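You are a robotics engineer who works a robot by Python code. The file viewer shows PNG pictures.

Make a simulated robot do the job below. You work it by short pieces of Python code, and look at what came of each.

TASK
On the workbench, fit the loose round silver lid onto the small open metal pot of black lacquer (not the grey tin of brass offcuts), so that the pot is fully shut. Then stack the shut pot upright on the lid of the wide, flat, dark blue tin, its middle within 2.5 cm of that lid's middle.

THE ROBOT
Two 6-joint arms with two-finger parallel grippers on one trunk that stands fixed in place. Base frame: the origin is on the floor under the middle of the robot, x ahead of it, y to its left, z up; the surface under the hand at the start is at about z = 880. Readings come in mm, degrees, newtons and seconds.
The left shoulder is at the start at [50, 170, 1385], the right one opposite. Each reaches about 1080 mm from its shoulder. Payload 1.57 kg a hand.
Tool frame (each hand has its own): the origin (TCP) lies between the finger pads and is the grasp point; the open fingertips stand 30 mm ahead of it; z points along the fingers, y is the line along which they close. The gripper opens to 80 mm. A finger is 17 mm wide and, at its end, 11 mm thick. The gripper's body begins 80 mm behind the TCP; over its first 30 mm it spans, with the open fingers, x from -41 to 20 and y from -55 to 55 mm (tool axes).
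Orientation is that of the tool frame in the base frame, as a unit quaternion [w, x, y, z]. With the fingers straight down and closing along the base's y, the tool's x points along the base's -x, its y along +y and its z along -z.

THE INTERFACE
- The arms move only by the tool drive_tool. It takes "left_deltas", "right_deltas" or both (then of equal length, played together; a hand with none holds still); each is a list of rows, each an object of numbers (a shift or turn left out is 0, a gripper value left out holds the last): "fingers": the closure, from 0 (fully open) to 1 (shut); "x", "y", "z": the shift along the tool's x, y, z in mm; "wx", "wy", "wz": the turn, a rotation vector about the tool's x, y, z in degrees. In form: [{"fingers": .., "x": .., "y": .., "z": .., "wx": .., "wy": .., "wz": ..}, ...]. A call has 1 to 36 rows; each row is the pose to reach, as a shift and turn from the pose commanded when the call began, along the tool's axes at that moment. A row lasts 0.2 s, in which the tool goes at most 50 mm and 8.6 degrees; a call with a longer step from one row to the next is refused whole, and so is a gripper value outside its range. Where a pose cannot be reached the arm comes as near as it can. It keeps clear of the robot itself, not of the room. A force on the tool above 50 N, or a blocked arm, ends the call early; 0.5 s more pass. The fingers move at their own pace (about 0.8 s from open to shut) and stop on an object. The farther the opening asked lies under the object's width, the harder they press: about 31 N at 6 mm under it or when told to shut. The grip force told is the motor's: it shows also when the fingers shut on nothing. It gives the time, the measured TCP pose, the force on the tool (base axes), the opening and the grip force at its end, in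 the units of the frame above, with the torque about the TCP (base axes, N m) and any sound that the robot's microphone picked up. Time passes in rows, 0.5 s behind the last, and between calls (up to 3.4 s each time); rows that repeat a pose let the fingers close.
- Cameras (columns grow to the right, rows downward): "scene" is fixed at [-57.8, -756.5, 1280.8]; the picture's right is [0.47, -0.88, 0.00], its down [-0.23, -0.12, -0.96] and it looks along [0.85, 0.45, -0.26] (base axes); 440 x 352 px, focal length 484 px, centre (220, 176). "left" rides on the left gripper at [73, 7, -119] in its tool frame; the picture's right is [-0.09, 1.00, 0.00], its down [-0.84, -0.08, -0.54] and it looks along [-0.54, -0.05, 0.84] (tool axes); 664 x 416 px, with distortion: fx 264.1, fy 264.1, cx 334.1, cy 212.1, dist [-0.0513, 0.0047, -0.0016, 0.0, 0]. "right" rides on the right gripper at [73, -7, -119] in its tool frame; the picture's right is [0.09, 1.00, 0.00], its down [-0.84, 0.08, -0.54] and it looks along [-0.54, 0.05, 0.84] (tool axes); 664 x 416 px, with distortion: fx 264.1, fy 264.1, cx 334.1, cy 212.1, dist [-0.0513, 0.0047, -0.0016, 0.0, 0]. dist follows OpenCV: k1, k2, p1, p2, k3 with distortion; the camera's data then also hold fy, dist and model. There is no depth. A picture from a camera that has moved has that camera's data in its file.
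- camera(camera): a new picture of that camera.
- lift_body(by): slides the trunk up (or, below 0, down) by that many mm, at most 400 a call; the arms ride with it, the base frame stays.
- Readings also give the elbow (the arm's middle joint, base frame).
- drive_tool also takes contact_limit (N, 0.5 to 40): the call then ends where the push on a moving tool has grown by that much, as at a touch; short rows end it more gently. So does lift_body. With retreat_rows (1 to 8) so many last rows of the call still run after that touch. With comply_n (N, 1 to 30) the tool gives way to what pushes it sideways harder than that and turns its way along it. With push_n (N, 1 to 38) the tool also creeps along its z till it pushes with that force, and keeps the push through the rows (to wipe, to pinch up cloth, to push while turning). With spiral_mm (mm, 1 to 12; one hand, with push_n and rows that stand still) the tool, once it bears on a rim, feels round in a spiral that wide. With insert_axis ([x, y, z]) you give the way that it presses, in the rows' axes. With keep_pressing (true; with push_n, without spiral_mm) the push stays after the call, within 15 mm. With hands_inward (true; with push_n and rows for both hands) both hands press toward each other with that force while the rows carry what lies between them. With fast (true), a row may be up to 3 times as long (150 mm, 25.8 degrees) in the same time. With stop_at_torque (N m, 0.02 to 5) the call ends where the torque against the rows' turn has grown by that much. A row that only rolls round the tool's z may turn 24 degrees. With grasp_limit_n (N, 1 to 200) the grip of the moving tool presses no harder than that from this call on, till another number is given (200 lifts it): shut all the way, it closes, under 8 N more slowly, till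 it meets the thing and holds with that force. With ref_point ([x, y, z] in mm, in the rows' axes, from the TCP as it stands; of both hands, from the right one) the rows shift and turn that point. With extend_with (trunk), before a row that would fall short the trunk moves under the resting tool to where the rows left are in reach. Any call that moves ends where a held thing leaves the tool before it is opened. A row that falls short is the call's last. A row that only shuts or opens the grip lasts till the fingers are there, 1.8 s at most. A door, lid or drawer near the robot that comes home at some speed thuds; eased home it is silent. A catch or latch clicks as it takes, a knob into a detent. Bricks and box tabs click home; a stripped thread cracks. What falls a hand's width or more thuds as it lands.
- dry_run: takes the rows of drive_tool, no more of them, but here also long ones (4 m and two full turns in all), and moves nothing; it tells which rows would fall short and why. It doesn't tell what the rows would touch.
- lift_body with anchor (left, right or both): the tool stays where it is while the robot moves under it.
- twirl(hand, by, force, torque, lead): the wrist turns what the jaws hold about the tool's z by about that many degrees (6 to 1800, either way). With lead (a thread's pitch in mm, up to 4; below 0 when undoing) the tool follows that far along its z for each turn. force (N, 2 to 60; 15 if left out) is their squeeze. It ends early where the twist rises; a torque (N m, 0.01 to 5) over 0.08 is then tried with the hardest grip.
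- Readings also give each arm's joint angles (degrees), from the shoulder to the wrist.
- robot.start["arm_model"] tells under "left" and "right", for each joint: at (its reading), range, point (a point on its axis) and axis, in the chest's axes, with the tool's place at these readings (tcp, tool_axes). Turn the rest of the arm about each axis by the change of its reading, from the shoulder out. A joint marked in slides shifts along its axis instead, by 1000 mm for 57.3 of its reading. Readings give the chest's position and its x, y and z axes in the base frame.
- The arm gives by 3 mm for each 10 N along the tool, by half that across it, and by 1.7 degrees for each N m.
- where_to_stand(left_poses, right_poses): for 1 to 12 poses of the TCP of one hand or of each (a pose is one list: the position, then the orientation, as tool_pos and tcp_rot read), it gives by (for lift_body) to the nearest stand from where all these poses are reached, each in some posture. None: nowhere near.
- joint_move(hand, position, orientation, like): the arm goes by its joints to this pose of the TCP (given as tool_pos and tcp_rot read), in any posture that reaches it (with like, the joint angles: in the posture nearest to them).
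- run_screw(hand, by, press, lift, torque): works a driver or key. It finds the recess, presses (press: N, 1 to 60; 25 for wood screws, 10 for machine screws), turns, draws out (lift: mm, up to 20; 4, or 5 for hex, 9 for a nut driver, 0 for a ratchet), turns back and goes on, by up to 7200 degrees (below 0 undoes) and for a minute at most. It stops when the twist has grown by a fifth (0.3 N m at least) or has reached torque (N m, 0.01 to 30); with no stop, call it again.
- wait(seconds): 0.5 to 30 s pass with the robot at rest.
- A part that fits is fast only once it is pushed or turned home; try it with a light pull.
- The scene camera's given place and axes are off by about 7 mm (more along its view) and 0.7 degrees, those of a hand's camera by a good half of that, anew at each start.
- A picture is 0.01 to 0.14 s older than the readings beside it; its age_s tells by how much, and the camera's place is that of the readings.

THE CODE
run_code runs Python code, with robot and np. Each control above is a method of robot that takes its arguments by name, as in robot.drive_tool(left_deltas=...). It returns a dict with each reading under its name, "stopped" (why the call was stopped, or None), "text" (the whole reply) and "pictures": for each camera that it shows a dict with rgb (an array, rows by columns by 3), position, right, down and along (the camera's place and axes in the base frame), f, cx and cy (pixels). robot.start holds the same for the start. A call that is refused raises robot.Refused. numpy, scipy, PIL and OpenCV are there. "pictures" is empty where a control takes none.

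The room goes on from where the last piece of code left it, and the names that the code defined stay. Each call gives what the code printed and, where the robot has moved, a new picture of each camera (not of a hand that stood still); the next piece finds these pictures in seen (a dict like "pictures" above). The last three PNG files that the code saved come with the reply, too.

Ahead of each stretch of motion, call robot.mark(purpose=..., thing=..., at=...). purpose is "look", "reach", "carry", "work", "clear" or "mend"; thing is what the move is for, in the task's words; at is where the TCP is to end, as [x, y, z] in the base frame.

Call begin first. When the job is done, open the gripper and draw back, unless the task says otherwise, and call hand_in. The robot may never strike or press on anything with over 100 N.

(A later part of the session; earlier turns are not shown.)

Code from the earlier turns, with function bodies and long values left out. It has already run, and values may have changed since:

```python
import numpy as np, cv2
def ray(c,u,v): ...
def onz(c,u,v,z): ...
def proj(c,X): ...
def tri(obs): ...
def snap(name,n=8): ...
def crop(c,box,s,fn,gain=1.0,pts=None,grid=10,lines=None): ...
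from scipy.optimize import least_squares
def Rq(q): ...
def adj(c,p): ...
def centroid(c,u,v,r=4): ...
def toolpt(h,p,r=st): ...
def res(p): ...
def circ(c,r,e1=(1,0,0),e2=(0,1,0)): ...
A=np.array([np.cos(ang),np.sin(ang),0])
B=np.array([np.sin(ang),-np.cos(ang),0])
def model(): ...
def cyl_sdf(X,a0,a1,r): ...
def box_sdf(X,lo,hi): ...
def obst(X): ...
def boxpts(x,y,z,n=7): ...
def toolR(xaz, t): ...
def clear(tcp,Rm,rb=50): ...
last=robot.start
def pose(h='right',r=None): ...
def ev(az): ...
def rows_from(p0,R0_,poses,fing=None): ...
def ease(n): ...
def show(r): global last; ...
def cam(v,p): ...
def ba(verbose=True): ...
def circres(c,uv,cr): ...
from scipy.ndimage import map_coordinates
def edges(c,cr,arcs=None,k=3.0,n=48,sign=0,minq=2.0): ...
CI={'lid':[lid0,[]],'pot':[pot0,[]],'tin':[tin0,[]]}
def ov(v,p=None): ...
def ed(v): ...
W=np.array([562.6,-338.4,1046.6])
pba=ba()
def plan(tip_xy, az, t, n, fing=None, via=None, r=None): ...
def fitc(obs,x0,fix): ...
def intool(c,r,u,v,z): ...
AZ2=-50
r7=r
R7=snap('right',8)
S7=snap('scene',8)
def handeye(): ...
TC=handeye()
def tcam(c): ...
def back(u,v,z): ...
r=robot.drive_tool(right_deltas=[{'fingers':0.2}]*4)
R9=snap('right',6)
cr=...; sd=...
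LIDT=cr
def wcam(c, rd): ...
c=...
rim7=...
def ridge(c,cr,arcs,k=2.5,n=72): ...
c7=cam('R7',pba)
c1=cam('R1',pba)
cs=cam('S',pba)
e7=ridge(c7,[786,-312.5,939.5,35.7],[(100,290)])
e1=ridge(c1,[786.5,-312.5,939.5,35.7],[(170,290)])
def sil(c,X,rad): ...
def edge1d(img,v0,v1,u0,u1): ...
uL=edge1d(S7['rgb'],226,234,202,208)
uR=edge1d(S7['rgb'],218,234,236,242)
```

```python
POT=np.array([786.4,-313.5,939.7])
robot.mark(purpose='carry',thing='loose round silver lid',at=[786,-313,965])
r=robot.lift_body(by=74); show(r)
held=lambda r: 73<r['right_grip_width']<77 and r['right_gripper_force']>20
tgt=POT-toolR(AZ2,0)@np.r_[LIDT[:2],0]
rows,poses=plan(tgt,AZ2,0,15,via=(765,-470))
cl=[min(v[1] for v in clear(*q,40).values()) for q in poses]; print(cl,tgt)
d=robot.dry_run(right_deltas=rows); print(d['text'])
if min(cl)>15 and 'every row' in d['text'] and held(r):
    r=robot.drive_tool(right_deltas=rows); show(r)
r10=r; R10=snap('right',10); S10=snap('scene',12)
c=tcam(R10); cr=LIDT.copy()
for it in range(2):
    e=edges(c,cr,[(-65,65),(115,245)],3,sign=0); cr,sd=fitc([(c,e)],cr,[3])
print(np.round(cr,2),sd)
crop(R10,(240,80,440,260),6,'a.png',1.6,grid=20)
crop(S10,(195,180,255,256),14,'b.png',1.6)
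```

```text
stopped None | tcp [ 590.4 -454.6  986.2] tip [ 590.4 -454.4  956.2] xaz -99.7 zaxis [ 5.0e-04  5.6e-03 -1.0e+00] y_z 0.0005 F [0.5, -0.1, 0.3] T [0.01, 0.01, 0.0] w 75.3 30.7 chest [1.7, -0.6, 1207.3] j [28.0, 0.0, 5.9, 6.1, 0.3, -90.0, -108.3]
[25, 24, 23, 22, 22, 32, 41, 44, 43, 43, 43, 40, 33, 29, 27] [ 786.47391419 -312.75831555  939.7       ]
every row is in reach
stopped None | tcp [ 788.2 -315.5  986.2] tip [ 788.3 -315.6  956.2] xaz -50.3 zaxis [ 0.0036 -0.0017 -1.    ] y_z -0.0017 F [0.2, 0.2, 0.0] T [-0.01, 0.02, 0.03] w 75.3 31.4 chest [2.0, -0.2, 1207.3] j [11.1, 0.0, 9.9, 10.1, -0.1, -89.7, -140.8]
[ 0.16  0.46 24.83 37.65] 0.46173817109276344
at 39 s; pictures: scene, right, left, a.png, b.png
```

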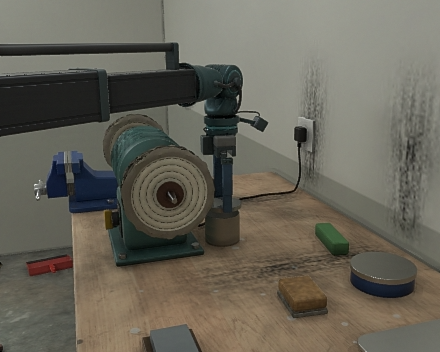

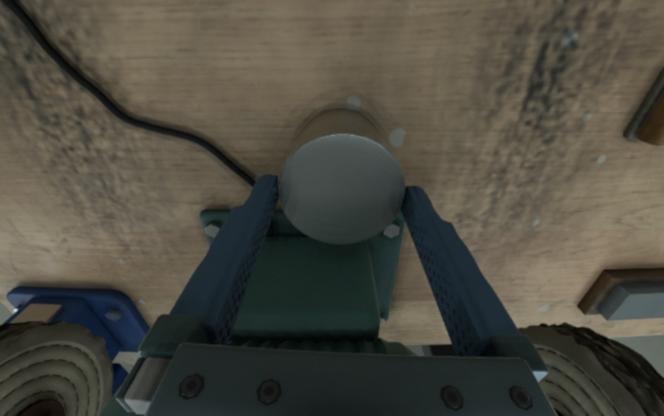

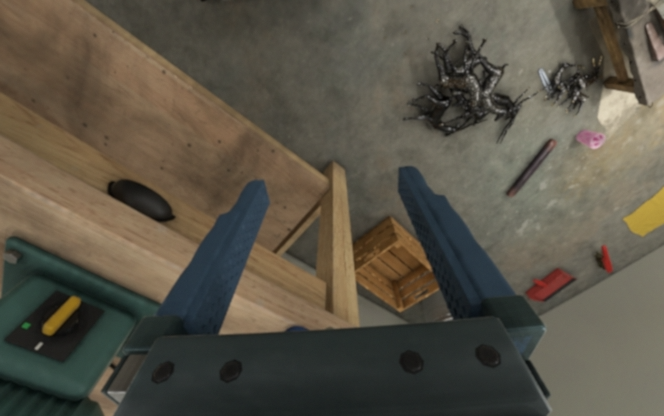

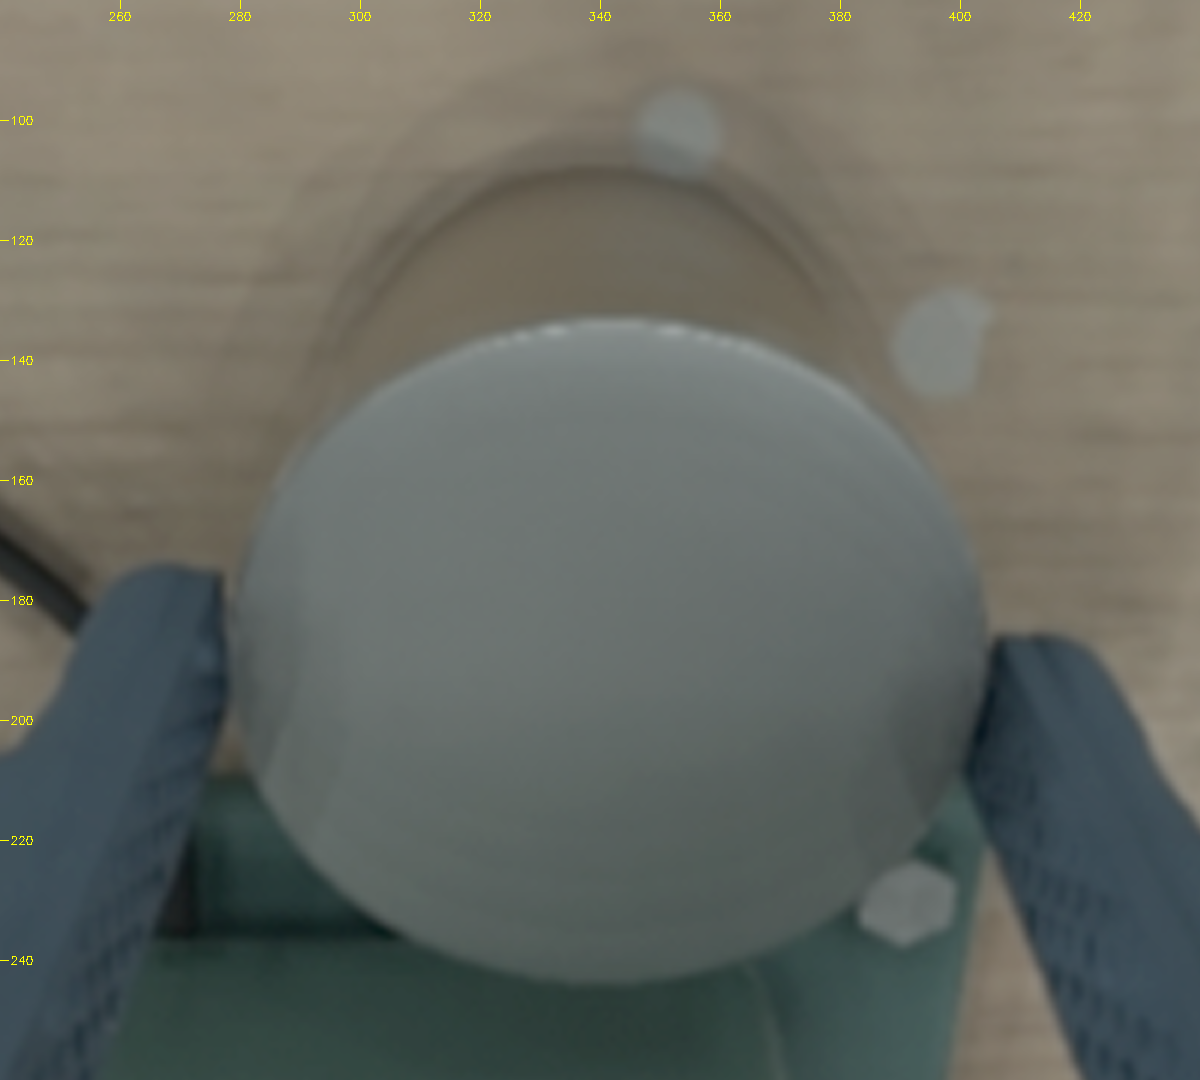

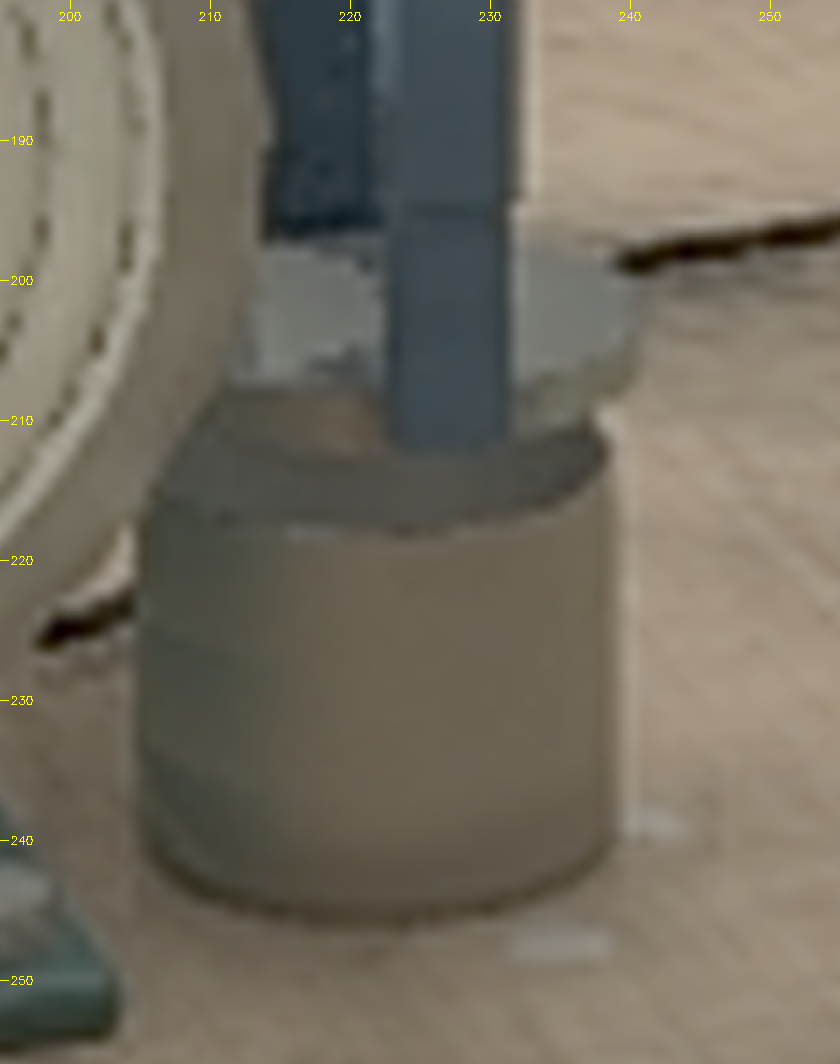

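```python
from scipy.ndimage import gaussian_filter
def hp(c):
    g=c['rgb'].astype(float); g=0.5*g[...,2]+0.5*g[...,1]; g=np.log(g+5); return gaussian_filter(g,0.8)-gaussian_filter(g,5)
def gripmask():
    m=np.ones((416,664),np.uint8)
    cv2.fillPoly(m,[np.array([(250,165),(287,165),(287,205),(235,345),(450,350),(392,210),(396,176),(435,176),(560,345),(580,416),(90,416),(120,310)])],0); return m
GM=gripmask()
def benchpts():
    g=np.array(np.meshgrid(np.arange(640,960,1.5),np.arange(-560,-150,1.5))).reshape(2,-1).T; X=np.c_[g,np.full(len(g),879.8)]
    d=X-W; a=d@A; b=d@B
    ok=(b>100)&(b<330)&(np.linalg.norm(X[:,:2]-POT[:2],axis=1)>62)&~((np.abs(a-177)<60)&(b<150))&(np.linalg.norm(X[:,:2]-[625,-545],axis=1)>75)&(np.linalg.norm(X[:,:2]-[860,-520],axis=1)>85)&(a<270)
    return X[ok]
def align(cref,cnew,X,save=None,extra=()):
    Hr,Hn=hp(cref),hp(cnew)
    def vis(c,uv):
        ok=(uv[:,0]>8)&(uv[:,0]<655)&(uv[:,1]>8)&(uv[:,1]<408); ui=np.clip(np.round(uv).astype(int),0,[663,415]); return ok&(GM[ui[:,1],ui[:,0]]>0)
    ur=proj(cref,X); un=proj(cnew,X); ok=vis(cref,ur)&vis(cnew,un)&(np.hypot(un[:,0]-342,un[:,1]-188)>70)&(np.hypot(ur[:,0]-265,ur[:,1]-220)>55); X=X[ok]; ur=ur[ok]
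    a=map_coordinates(Hr,ur[:,::-1].T,order=1)
    def f(q):
        c=adj(cnew,q); b=map_coordinates(Hn,proj(c,X)[:,::-1].T,order=1)
        o=[(a-b)/0.05,q[:3]/2,q[3:]/0.2]
        for Xp,uv in extra: o.append((proj(c,Xp)[0]-uv)/0.4)
        return np.concatenate(o)
    best=None
    for q0 in ([0,0,0,0,0,0],[1.5,-1.5,0,0,0,0],[-1.5,1.5,0,0,0,0]):
        s=least_squares(f,np.array(q0,float)+1e-2,loss='soft_l1',f_scale=0.5,x_scale=[1,1,1,.2,.2,.2],diff_step=None)
        if best is None or s.cost<best.cost: best=s
    c=adj(cnew,best.x); b=map_coordinates(Hn,proj(c,X)[:,::-1].T,order=1)
    print('align',np.round(best.x,2),'n',len(X),'corr',round(np.corrcoef(a,b)[0,1],3)); return c
def totool(cw,X):
    # a world point, seen by the aligned camera cw, in the tool frame
    d=X-cw['position']; return TC['position']+(d@cw['right'])*TC['right']+(d@cw['down'])*TC['down']+(d@cw['along'])*TC['along']
c7=cam('R7',pba); XB=benchpts()
pot7,_=fitc([(c7,rim7)],[786,-312.5,939.7,35.8],[2,3]); print('pot7',pot7)
bolt=onz(c7,326,268.5,899.7)
c10=align(c7,wcam(R10,r10),XB)
print('bolt check',proj(c10,bolt),'(391,230.7)')
print('pot rim in tool',np.round(totool(c10,pot7[:3]),2),'pot base in tool',np.round(totool(c10,np.r_[pot7[:2],879.8]),2))
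c=tcam(R10); zb_t=totool(c10,np.r_[pot7[:2],879.8])
eb=edges(c,[zb_t[0],zb_t[1],zb_t[2]-1.5,36.2],[(-60,60)],3,n=72,sign=1); print('base arc',fitc([(c,eb)],[zb_t[0],zb_t[1],zb_t[2]-1.5,36.2],[2,3]))
def edgec(img,v0,v1,u0,u1,w):
    pr=img[v0:v1].astype(float).mean(0)@np.array(w); g=np.diff(pr)[u0:u1]; print(np.round(pr[u0:u1+1],1)); g=np.clip(g-0.25*g.max(),0,None); return (g@(np.arange(u0,u1)+0.5))/g.sum()
print('lid right edge',edgec(S10['rgb'],202,205,237,245,[1,0,0]),edgec(S10['rgb'],202,206,237,245,[1,0,-1]),'pot right edge',edgec(S10['rgb'],216,226,236,243,[1,0,0]))
cs=cam('S',pba); print('if centred: lid',sil(cs,np.r_[POT[:2],958],37.7)[:,0],'pot',sil(cs,np.r_[POT[:2],920],36.2)[:,0])
crop(R10,(270,85,420,175),8,'a.png',1.6,grid=20,pts=np.vstack([eb,proj(c10,circ(np.r_[pot7[:2],879.8],36.2))]))
```

```text
pot7 [ 786.21668705 -313.01667577  939.7          35.8       ]
align [-0.21  0.79  1.06  0.07 -0.06  0.02] n 11681 corr 0.977
bolt check [[391.22760619 229.82198009]] (391,230.7)
pot rim in tool [-2.56  0.59 47.56] pot base in tool [ -2.76   0.79 107.46]
base arc (array([ -1.31847913,   0.60307392, 105.95947327,  36.2       ]), np.float64(0.29148102327267195))
[74.  73.3 78.  70.  75.3 84.3 87.  89.7 88.7]
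[ 5.2  6.   8.  11.2 16.5 21.  22.8 23.8 24.5]
[ 67.3  67.5  68.5  91.6 126.5 124.3 124.  124. ]
lid right edge 240.80573248407646 240.57361963190183 pot right edge 239.14549938347716
if centred: lid [203.09670647 239.71299011] pot [204.21891538 239.02439657]
at 39 s; pictures: a.png
```

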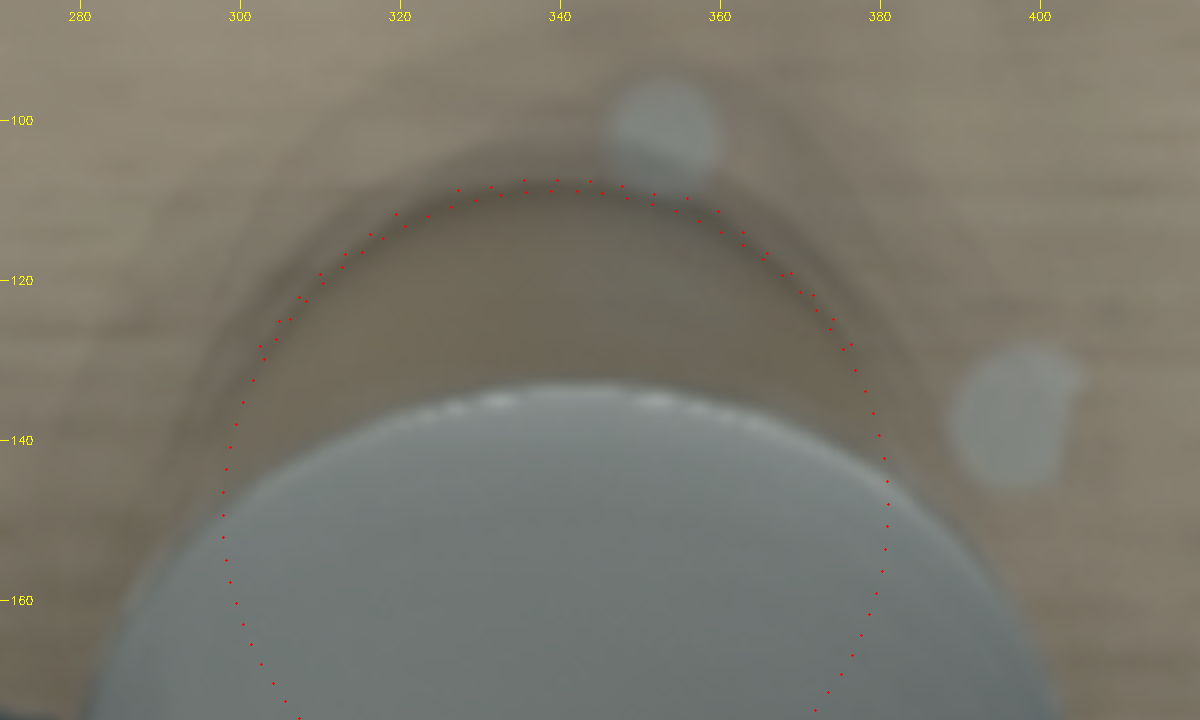

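```python
r=robot.drive_tool(right_deltas=[{'x':-1.6},{'x':-2.4}]); show(r)
def measure(r):
    Rn=snap('right',8); Sn=snap('scene',12)
    cn=align(c7,wcam(Rn,r),XB); pr=totool(cn,pot7[:3])
    c=tcam(Rn); cr=LIDT.copy()
    for it in range(2):
        e=edges(c,cr,[(-65,65),(115,245)],3,sign=0); cr,sd=fitc([(c,e)],cr,[3])
    print('pot rim in tool',np.round(pr,2),'lid top in tool',np.round(cr,2),round(sd,2))
    return Rn,Sn,cn,pr,cr
r11=r; R11,S11,c11,pr,cr=measure(r)
print('lid right edge',edgec(S11['rgb'],202,205,236,245,[1,0,0]),edgec(S11['rgb'],202,206,236,245,[1,0,-1]),'pot right edge',edgec(S11['rgb'],216,226,236,243,[1,0,0]))
fp=np.array([np.r_[pot7[:2],986.2]+toolR(AZ2,0)@[x,y,z] for x in (-8.5,8.5) for y in (-37.7,37.7,48.7) for z in (30,20,10)])
crop(S11,(195,180,255,256),14,'b.png',1.6,pts=proj(cs,np.vstack([fp,circ(np.r_[pot7[:2],961.7],37.7),circ(pot7[:3],36.2)])))
```

```text
stopped None | tcp [ 784.9 -313.4  986.8] tip [ 785.  -313.4  956.8] xaz -50.3 zaxis [ 1.8e-03 -9.0e-04 -1.0e+00] y_z -0.0009 F [-1.1, 0.3, 0.2] T [0.01, 0.03, 0.02] w 75.3 30.5 chest [1.9, -0.2, 1207.3] j [10.9, 0.0, 9.8, 10.0, -0.1, -89.7, -140.6]
align [ 0.63  1.37  0.83  0.07 -0.2  -0.04] n 11219 corr 0.964
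pot rim in tool [ 0.9   0.77 47.8 ] lid top in tool [ 0.14  0.37 24.9  37.65] 0.54
[72.  74.3 68.3 71.7 89.3 85.3 84.  86.3 89.3 88.7]
[ 5.8  7.  10.  15.5 19.8 22.2 23.  23.2 23.8 24. ]
[ 67.2  67.6  68.7  91.5 127.4 125.2 124.2 124.6]
lid right edge 239.5 238.85897435897436 pot right edge 239.160736196319
at 39 s; pictures: scene, b.png
```

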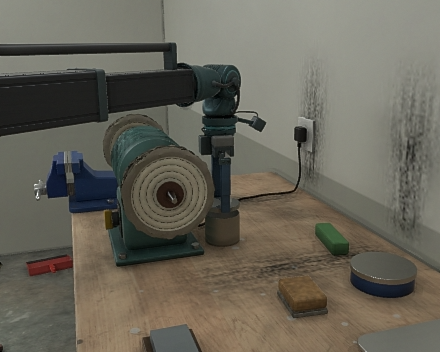

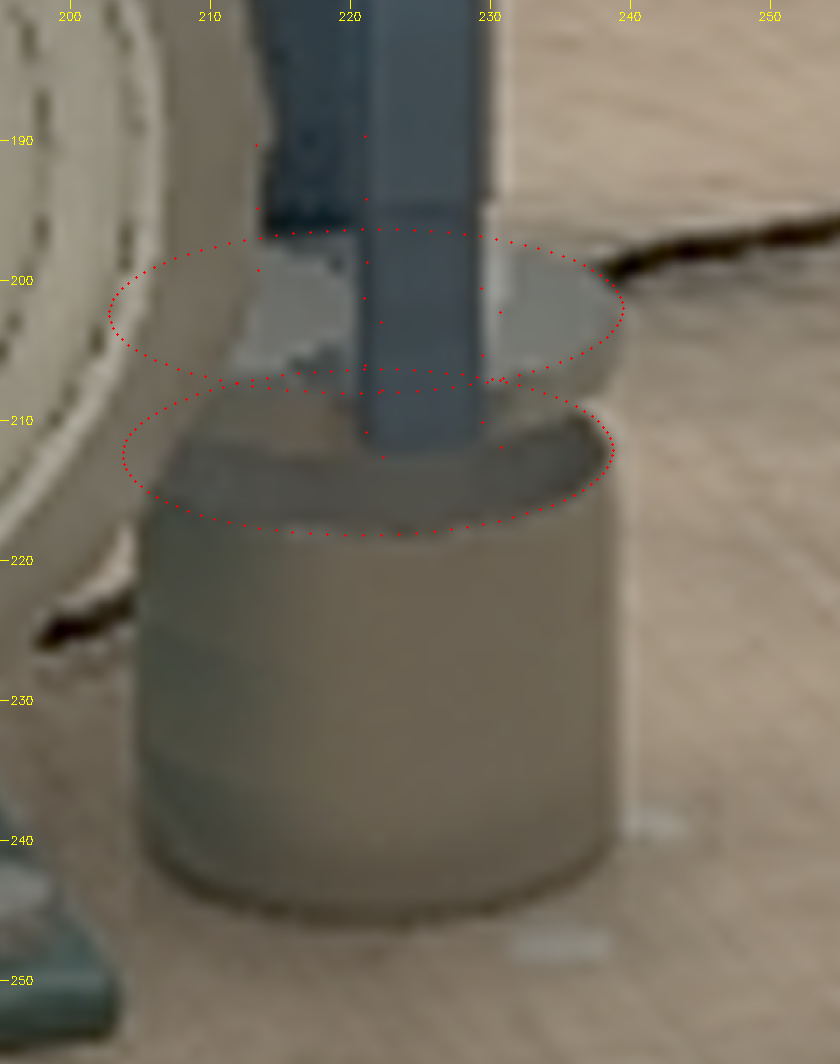

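```python
r=robot.drive_tool(right_deltas=[{'x':0.8,'y':0.2}]); show(r)
r12=r; R12,S12,c12,pr,cr=measure(r)
print('lid right edge',edgec(S12['rgb'],202,205,236,245,[1,0,0]),edgec(S12['rgb'],202,206,236,245,[1,0,-1]))
for Sx in (S10,S11,S12): print(np.round(Sx['rgb'][198:208,217:235].astype(float).mean((0,2))))
```

```text
stopped None | tcp [ 785.2 -312.3  985.1] tip [ 785.3 -312.3  955.1] xaz -50.3 zaxis [ 1.8e-03 -9.0e-04 -1.0e+00] y_z -0.0009 F [0.9, -0.6, 0.2] T [0.02, -0.02, 0.0] w 75.3 30.9 chest [2.0, -0.3, 1207.3] j [11.0, 0.0, 9.8, 10.0, -0.1, -89.7, -140.7]
align [ 0.48 -0.87  2.67  0.12 -0.22 -0.03] n 11123 corr 0.967
pot rim in tool [1.000e-02 2.700e-01 4.797e+01] lid top in tool [ 0.17  0.41 24.8  37.65] 0.53
[72.  71.3 75.  90.3 88.7 85.  84.3 86.7 89.7 88.7]
[ 4.8  6.2  8.8 14.2 18.5 22.  23.  23.  23.8 24.2]
lid right edge 238.5 239.05421686746988
[64. 60. 58. 55. 53. 51. 28. 31. 34. 34. 34. 35. 35. 33. 31. 76. 75. 73.]
[57. 54. 51. 52. 25. 31. 34. 34. 34. 34. 34. 32. 32. 87. 82. 70. 71. 71.]
[56. 56. 50. 55. 40. 28. 33. 34. 34. 34. 34. 34. 31. 56. 84. 72. 70. 70.]
at 40 s; pictures: scene
```

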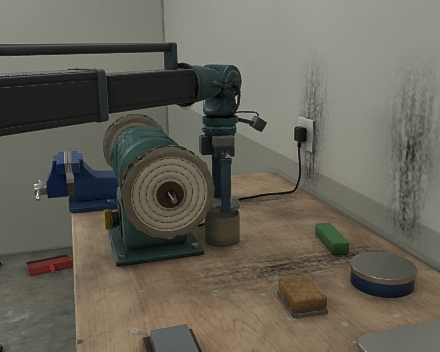

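```python
r=robot.lift_body(by=-17.5,contact_limit=4); show(r); print([l for l in r['text'].split('\n') if 'sound' in l.lower() or 'heard' in l.lower()])
r13=r; R13,S13,c13,pr,cr=measure(r)
crop(S13,(195,180,255,256),14,'b.png',1.6)
crop(R13,(240,80,440,260),6,'a.png',1.6,grid=20)
```

```text
stopped None | tcp [ 785.2 -313.7  969.2] tip [ 785.4 -313.8  939.2] xaz -50.3 zaxis [ 0.0054 -0.0026 -1.    ] y_z -0.0026 F [1.3, 0.1, 1.8] T [0.03, 0.02, 0.02] w 75.3 30.6 chest [2.2, -1.3, 1191.1] j [11.0, 0.0, 9.8, 10.0, -0.1, -89.7, -140.7]
[]
align [ 0.61  0.42  0.13  0.12  0.02 -0.04] n 10936 corr 0.966
pot rim in tool [ 0.17 -0.18 29.76] lid top in tool [ 0.2   0.4  24.7  37.65] 0.52
at 42 s; pictures: scene, right, left, b.png, a.png
```

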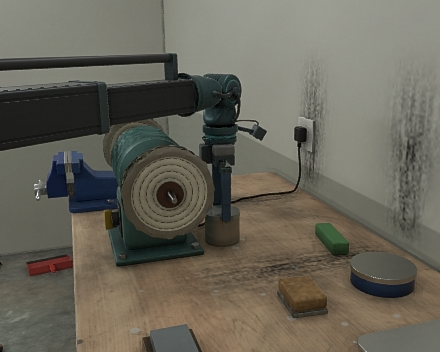

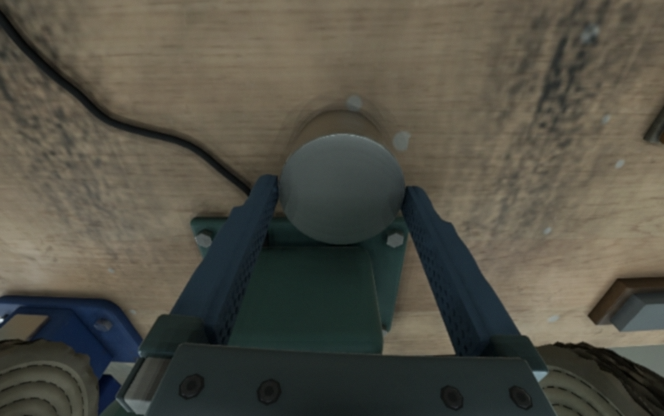

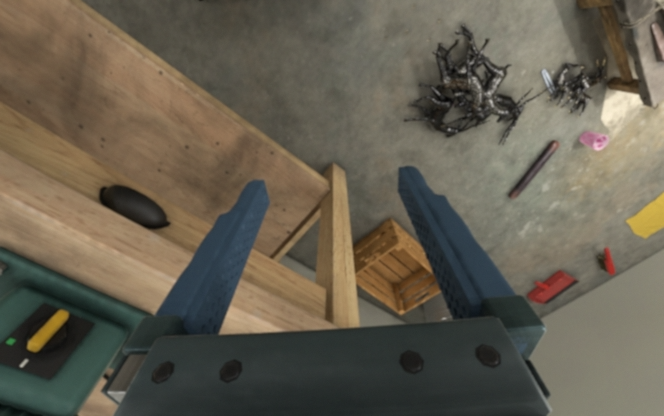

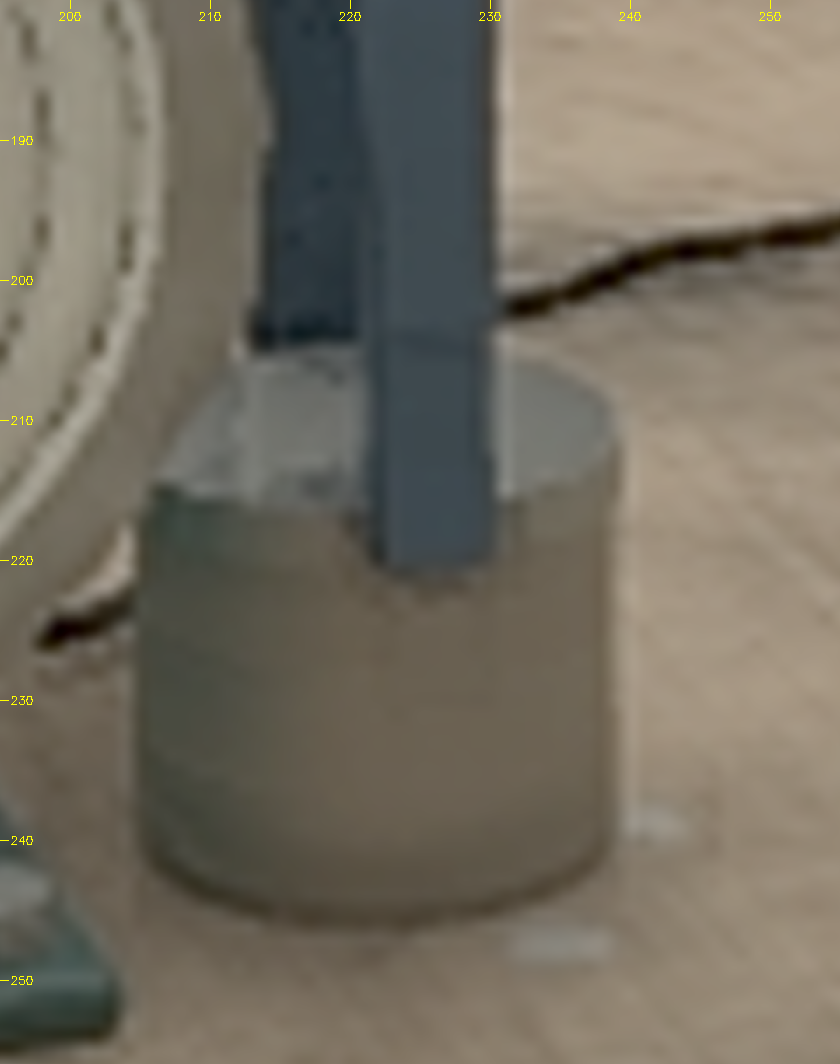

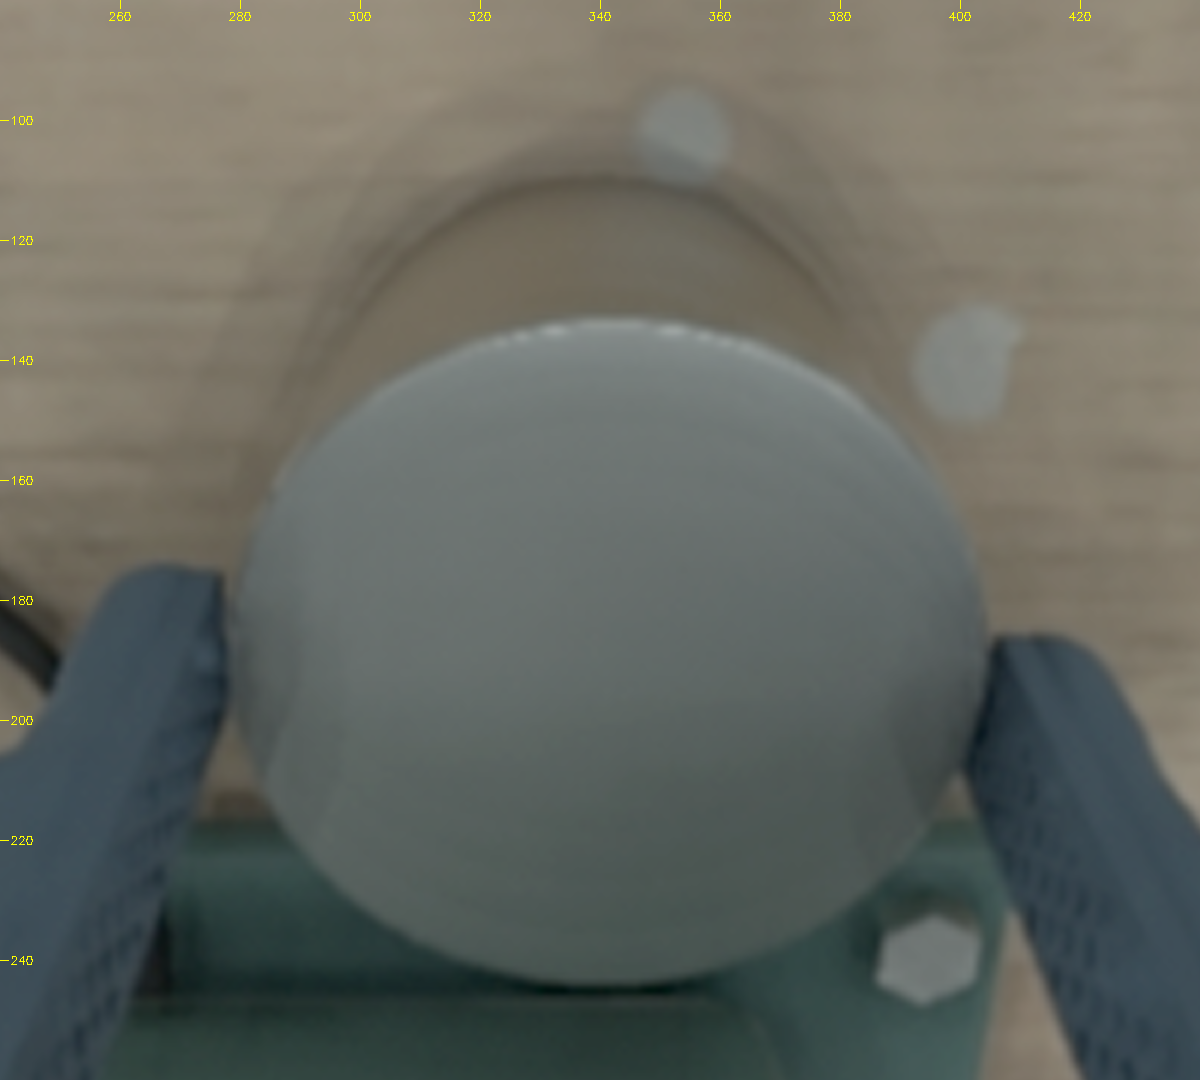

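```python
robot.mark(purpose='work',thing='loose round silver lid',at=[786,-313,964])
r=robot.lift_body(by=-9,contact_limit=20); show(r); print(r['text'])
r14=r; R14,S14,c14,pr,cr=measure(r)
crop(S14,(195,180,255,256),14,'b.png',1.6)
crop(R14,(240,80,440,260),6,'a.png',1.6,grid=20)
```

```text
stopped the force on the tool changed by as much as was asked; the commanded pose is now the measured one | tcp [ 787.  -313.   963.3] tip [ 787.1 -313.2  933.3] xaz -49.9 zaxis [ 0.0019 -0.0053 -1.    ] y_z 0.0019 F [0.4, 0.5, -2.6] T [-0.04, 0.02, 0.03] w 75.4 31.2 chest [2.3, -0.5, 1184.4] j [11.0, 0.0, 9.9, 10.1, -0.2, -89.7, -141.1]
time_s: 42.8
left_tool_pos: [523.3, 169.9, 964.0]
left_tcp_rot: [-0.001, -0.001, 1.0, 0.001]
left_wrist_force: [0.1, -1.1, -0.2]
left_wrist_torque: [0.0, -0.03, 0.0]
left_grip_width: 79.8
left_gripper_force: 0.1
left_joint angles: [0.0, 0.0, 1.7, 2.5, -0.1, -90.1, 0.0]
left_elbow: [420.9, 170.6, 1185.0]
right_tool_pos: [787.0, -313.0, 963.3]
right_tcp_rot: [0.002, 0.907, -0.422, 0.002]
right_wrist_force: [0.4, 0.5, -2.6]
right_wrist_torque: [-0.04, 0.02, 0.03]
right_grip_width: 75.4
right_gripper_force: 31.2
right_joint angles: [11.0, 0.0, 9.9, 10.1, -0.2, -89.7, -141.1]
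right_elbow: [686.5, -294.7, 1187.1]
trunk travel left (down, up): [-691.0, 279.0]
chest position: [2.3, -0.5, 1184.4]
chest axes: [[1.0, 0.0, -0.0015], [0.0, 1.0, 0.0003], [0.0015, -0.0003, 1.0]]
heard: snap
stops so far: 1, the hardest at 66 N
stopped: the force on the tool changed by as much as was asked; the commanded pose is now the measured one
align [ 0.03 -0.66  1.    0.17 -0.13 -0.04] n 10912 corr 0.968
pot rim in tool [-1.02  0.72 24.63] lid top in tool [ 0.81  0.31 20.24 37.65] 0.54
at 43 s; pictures: scene, right, left, b.png, a.png
```

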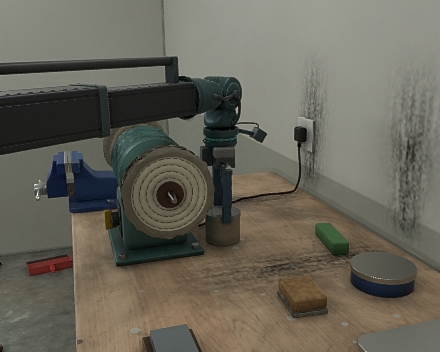

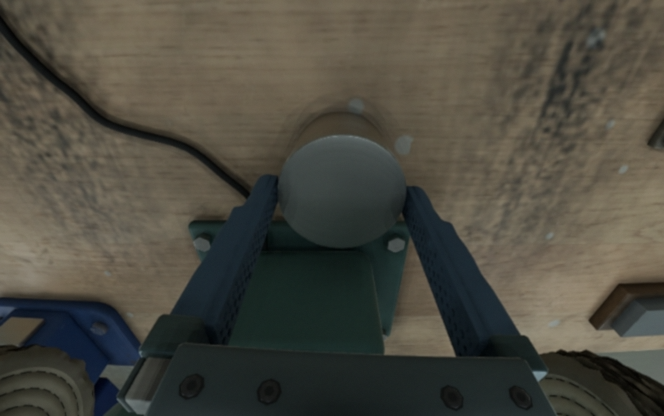

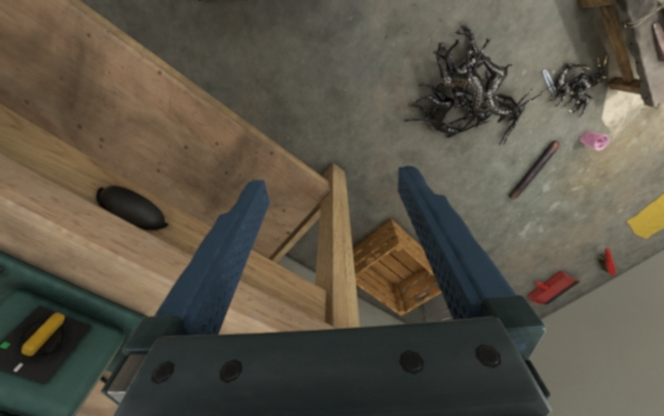

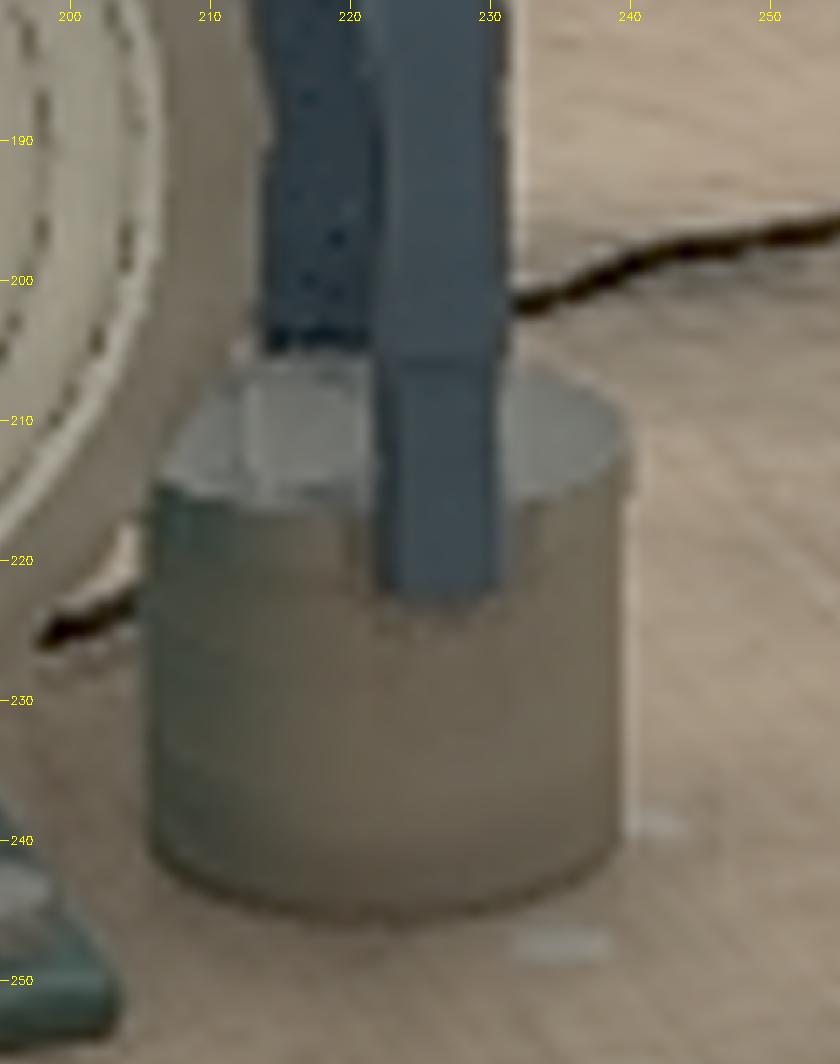

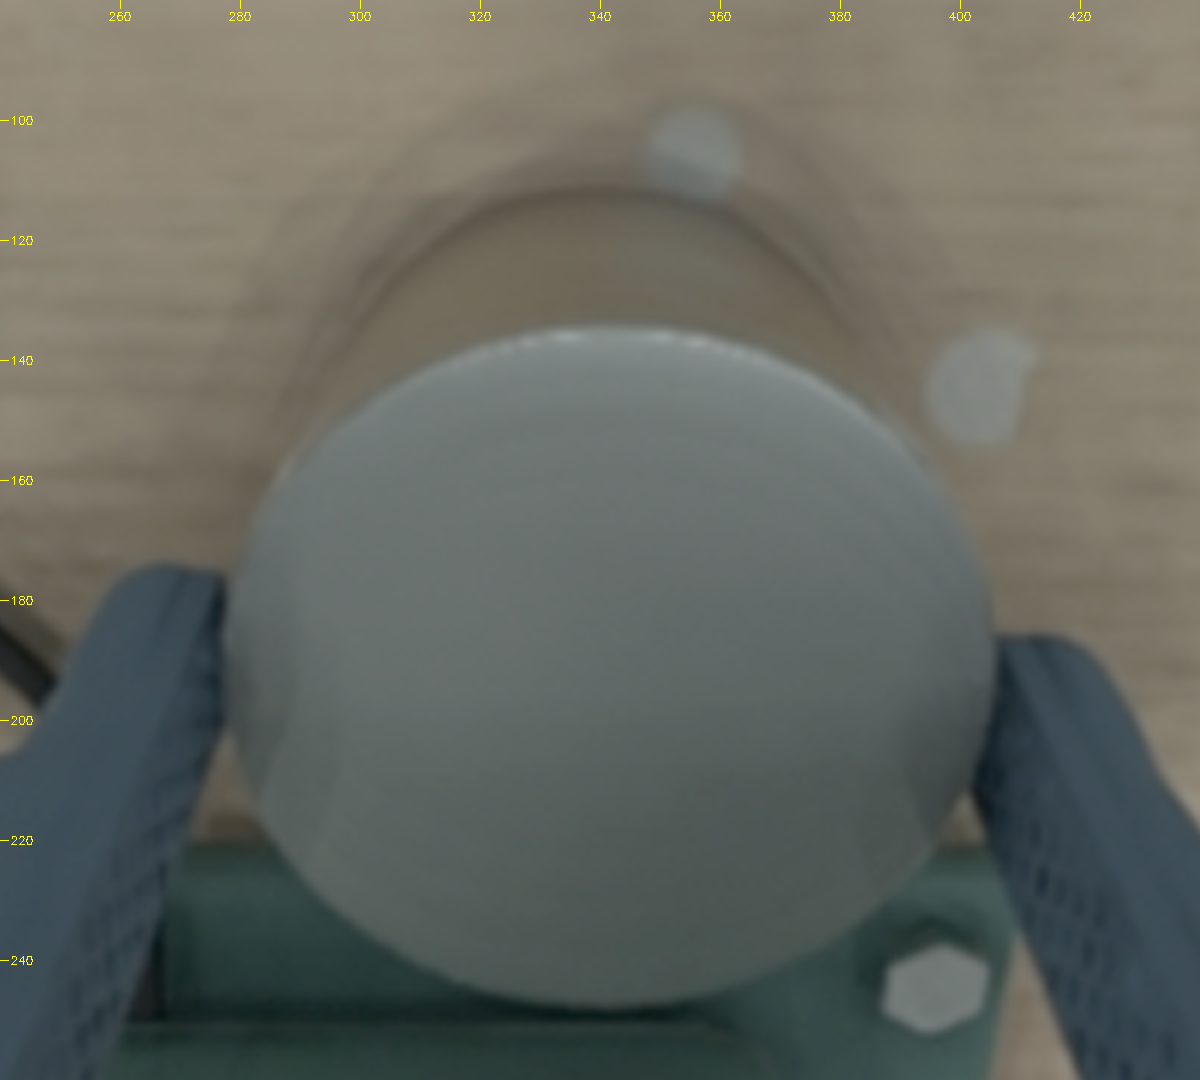

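```python
c0=cam('R0',pba)
for uv in ((20,80),(100,138),(260,262),(380,354)):
    X=onz(c0,*uv,880); print('back edge b',np.round((X-W)@B,1),np.round(X[:2]))
TIN=np.array(CI['tin'][0][:3]); print('tin',TIN,'b',(TIN-W)@B)
robot.mark(purpose='carry',thing='shut pot of black lacquer',at=[735,-644,997])
r=robot.lift_body(by=47); show(r)
r15=r; R15=snap('right',6); S15=snap('scene',14)
c=tcam(R15); cr=np.array([0.8,0.3,20.2,37.65])
for it in range(2):
    e=edges(c,cr,[(-65,65),(115,245)],3,sign=0); cr,sd=fitc([(c,e)],cr,[3])
print(cr,sd)
crop(S15,(195,170,255,256),13,'b.png',1.6)
crop(R15,(240,80,440,260),6,'a.png',1.6,grid=20)
```

```text
back edge b 466.7 [  483. -1069.]
back edge b 457.1 [ 563. -977.]
back edge b 456.4 [ 805. -740.]
back edge b 465.7 [1133. -432.]
tin [ 735.45864307 -644.30195741  914.26878484] b 339.5014468648209
stopped None | tcp [ 784.8 -313.8 1012.6] tip [ 784.9 -314.   982.6] xaz -49.9 zaxis [ 0.0019 -0.0053 -1.    ] y_z 0.0019 F [0.1, 0.2, -1.1] T [0.0, -0.02, 0.04] w 75.4 31.0 chest [1.7, -0.2, 1233.7] j [11.0, 0.0, 9.8, 10.0, -0.2, -89.6, -141.1]
[ 0.72144083  0.31280578 20.49525447 37.65      ] 0.33061881080716626
at 44 s; pictures: scene, right, left, b.png, a.png
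```

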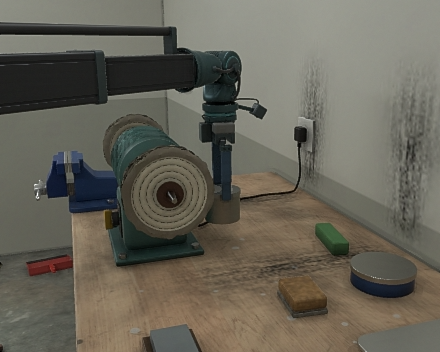

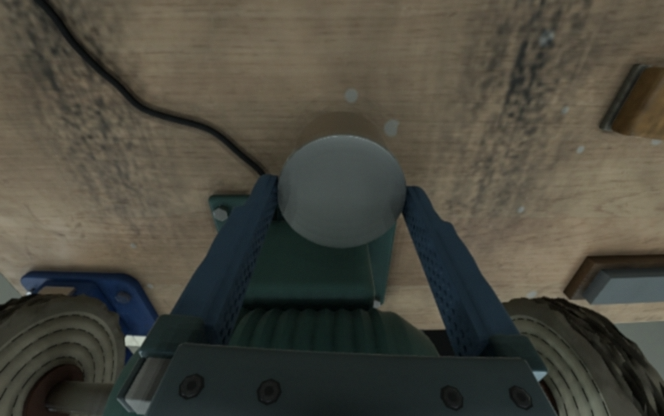

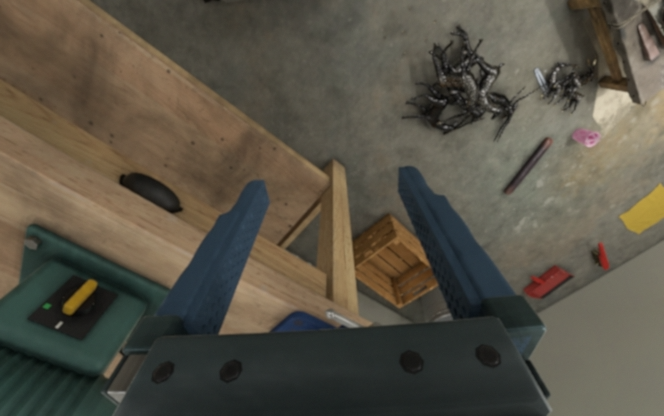

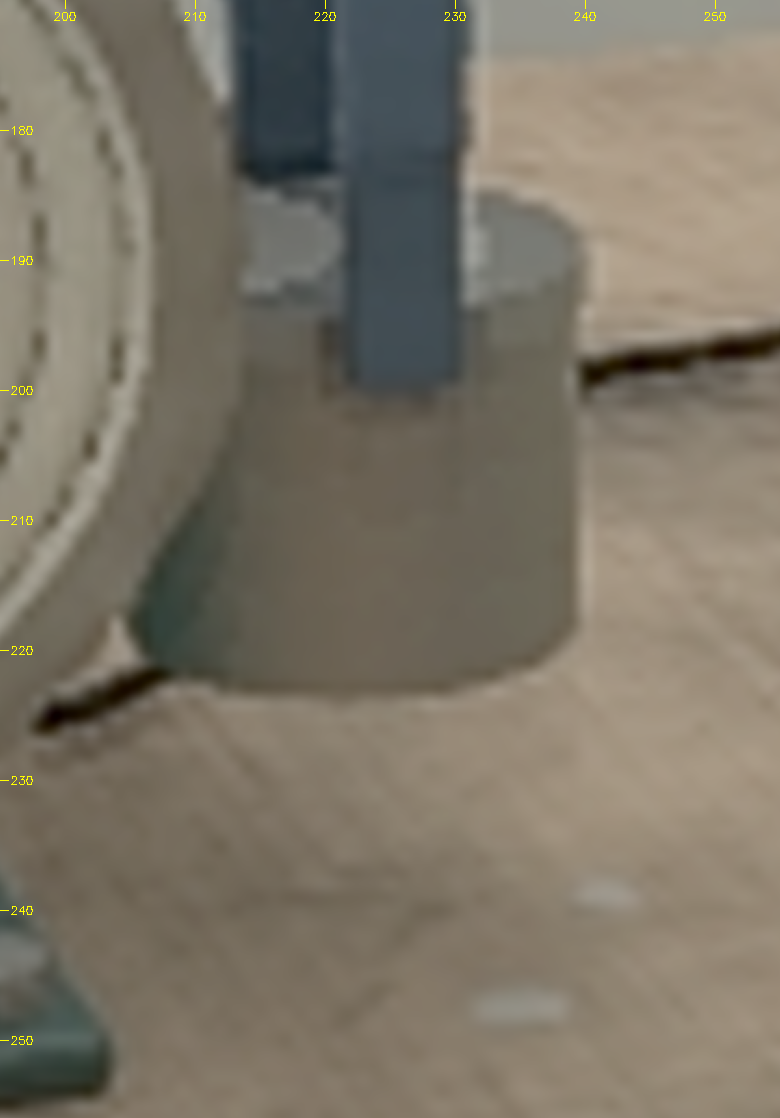

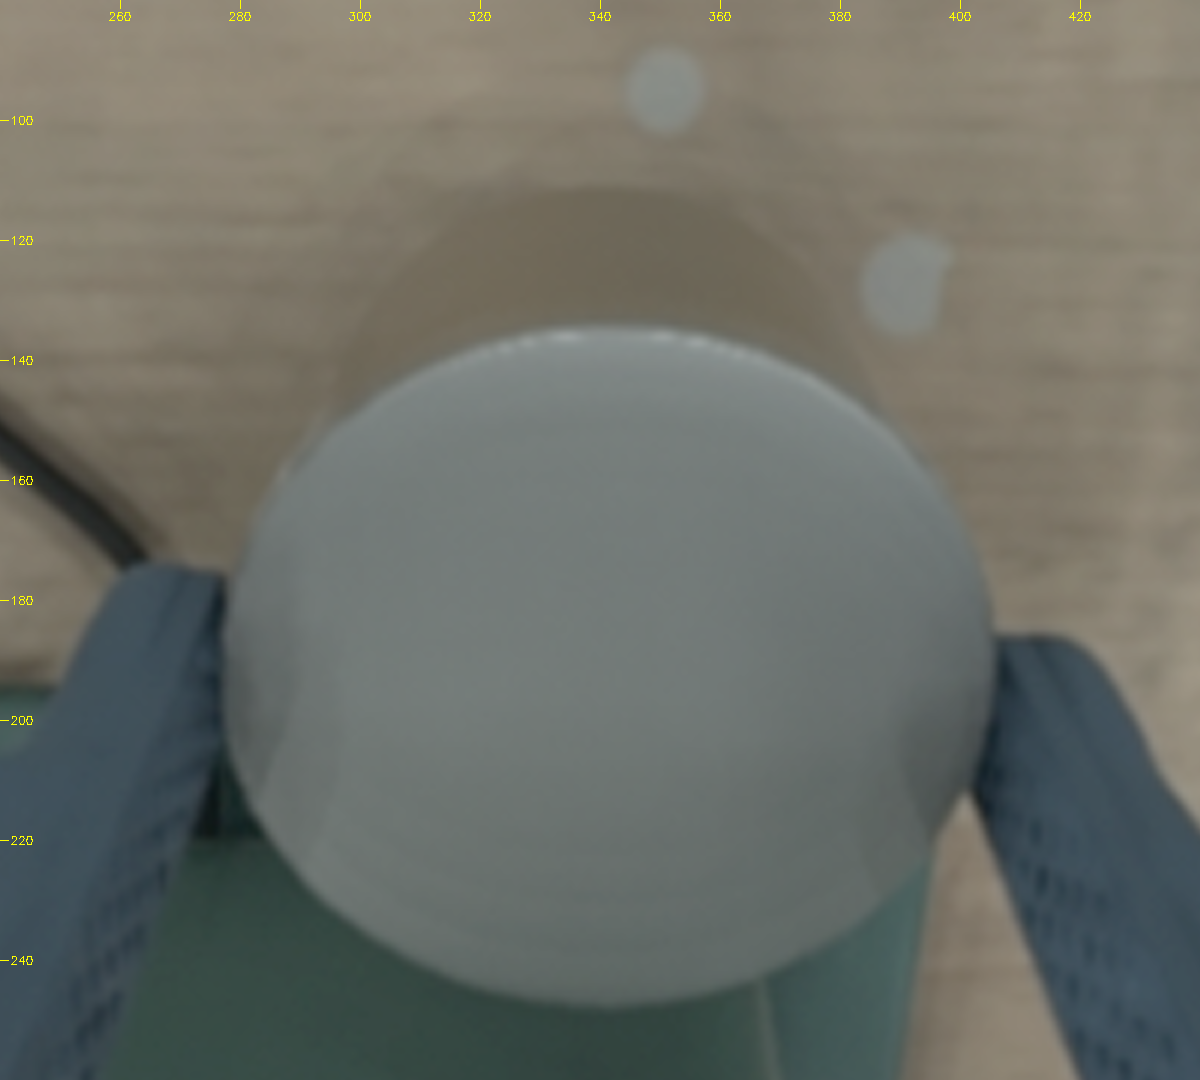

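```python
AZ3=-100
tgt=TIN-toolR(AZ3,0)@np.r_[cr[:2],0]
rows,poses=plan(tgt,AZ3,0,17,via=(785,-470))
cl=[min(v[1] for v in clear(*q,38).values()) for q in poses]; print(cl)
print('wall gap',[round(457-((p+Rm@[80,-7,-130]-W)@B+27)) for p,Rm in poses])
d=robot.dry_run(right_deltas=rows); print(d['text'])
if min(cl)>15 and 'every row' in d['text'] and held(last):
    r=robot.drive_tool(right_deltas=rows); show(r)
r16=r; R16=snap('right',6); S16=snap('scene',14)
cw=wcam(R16,r16)
crop(S16,(335,180,440,310),9,'b.png',1.6,pts=proj(cs,np.vstack([circ(TIN,53.5)])))
crop(R16,(240,60,440,260),5.5,'a.png',1.6,grid=20,pts=proj(cw,circ(TIN,53.5)))
```

```text
[36, 41, 47, 57, 69, 71, 72, 75, 82, 92, 103, 115, 126, 135, 142, 146, 148]
wall gap [211, 205, 196, 184, 170, 154, 138, 121, 105, 90, 77, 65, 56, 48, 43, 39, 38]
every row is in reach
stopped None | tcp [ 737.6 -646.5 1010.9] tip [ 737.5 -646.5  980.9] xaz -100.0 zaxis [-2.8e-03  2.0e-04 -1.0e+00] y_z 0.0028 F [-0.3, 1.1, -1.3] T [-0.02, 0.01, 0.0] w 75.4 31.2 chest [1.9, -1.4, 1233.7] j [34.7, 0.0, 12.3, 12.5, 0.0, -90.0, -114.8]
at 48 s; pictures: scene, right, b.png, a.png
```

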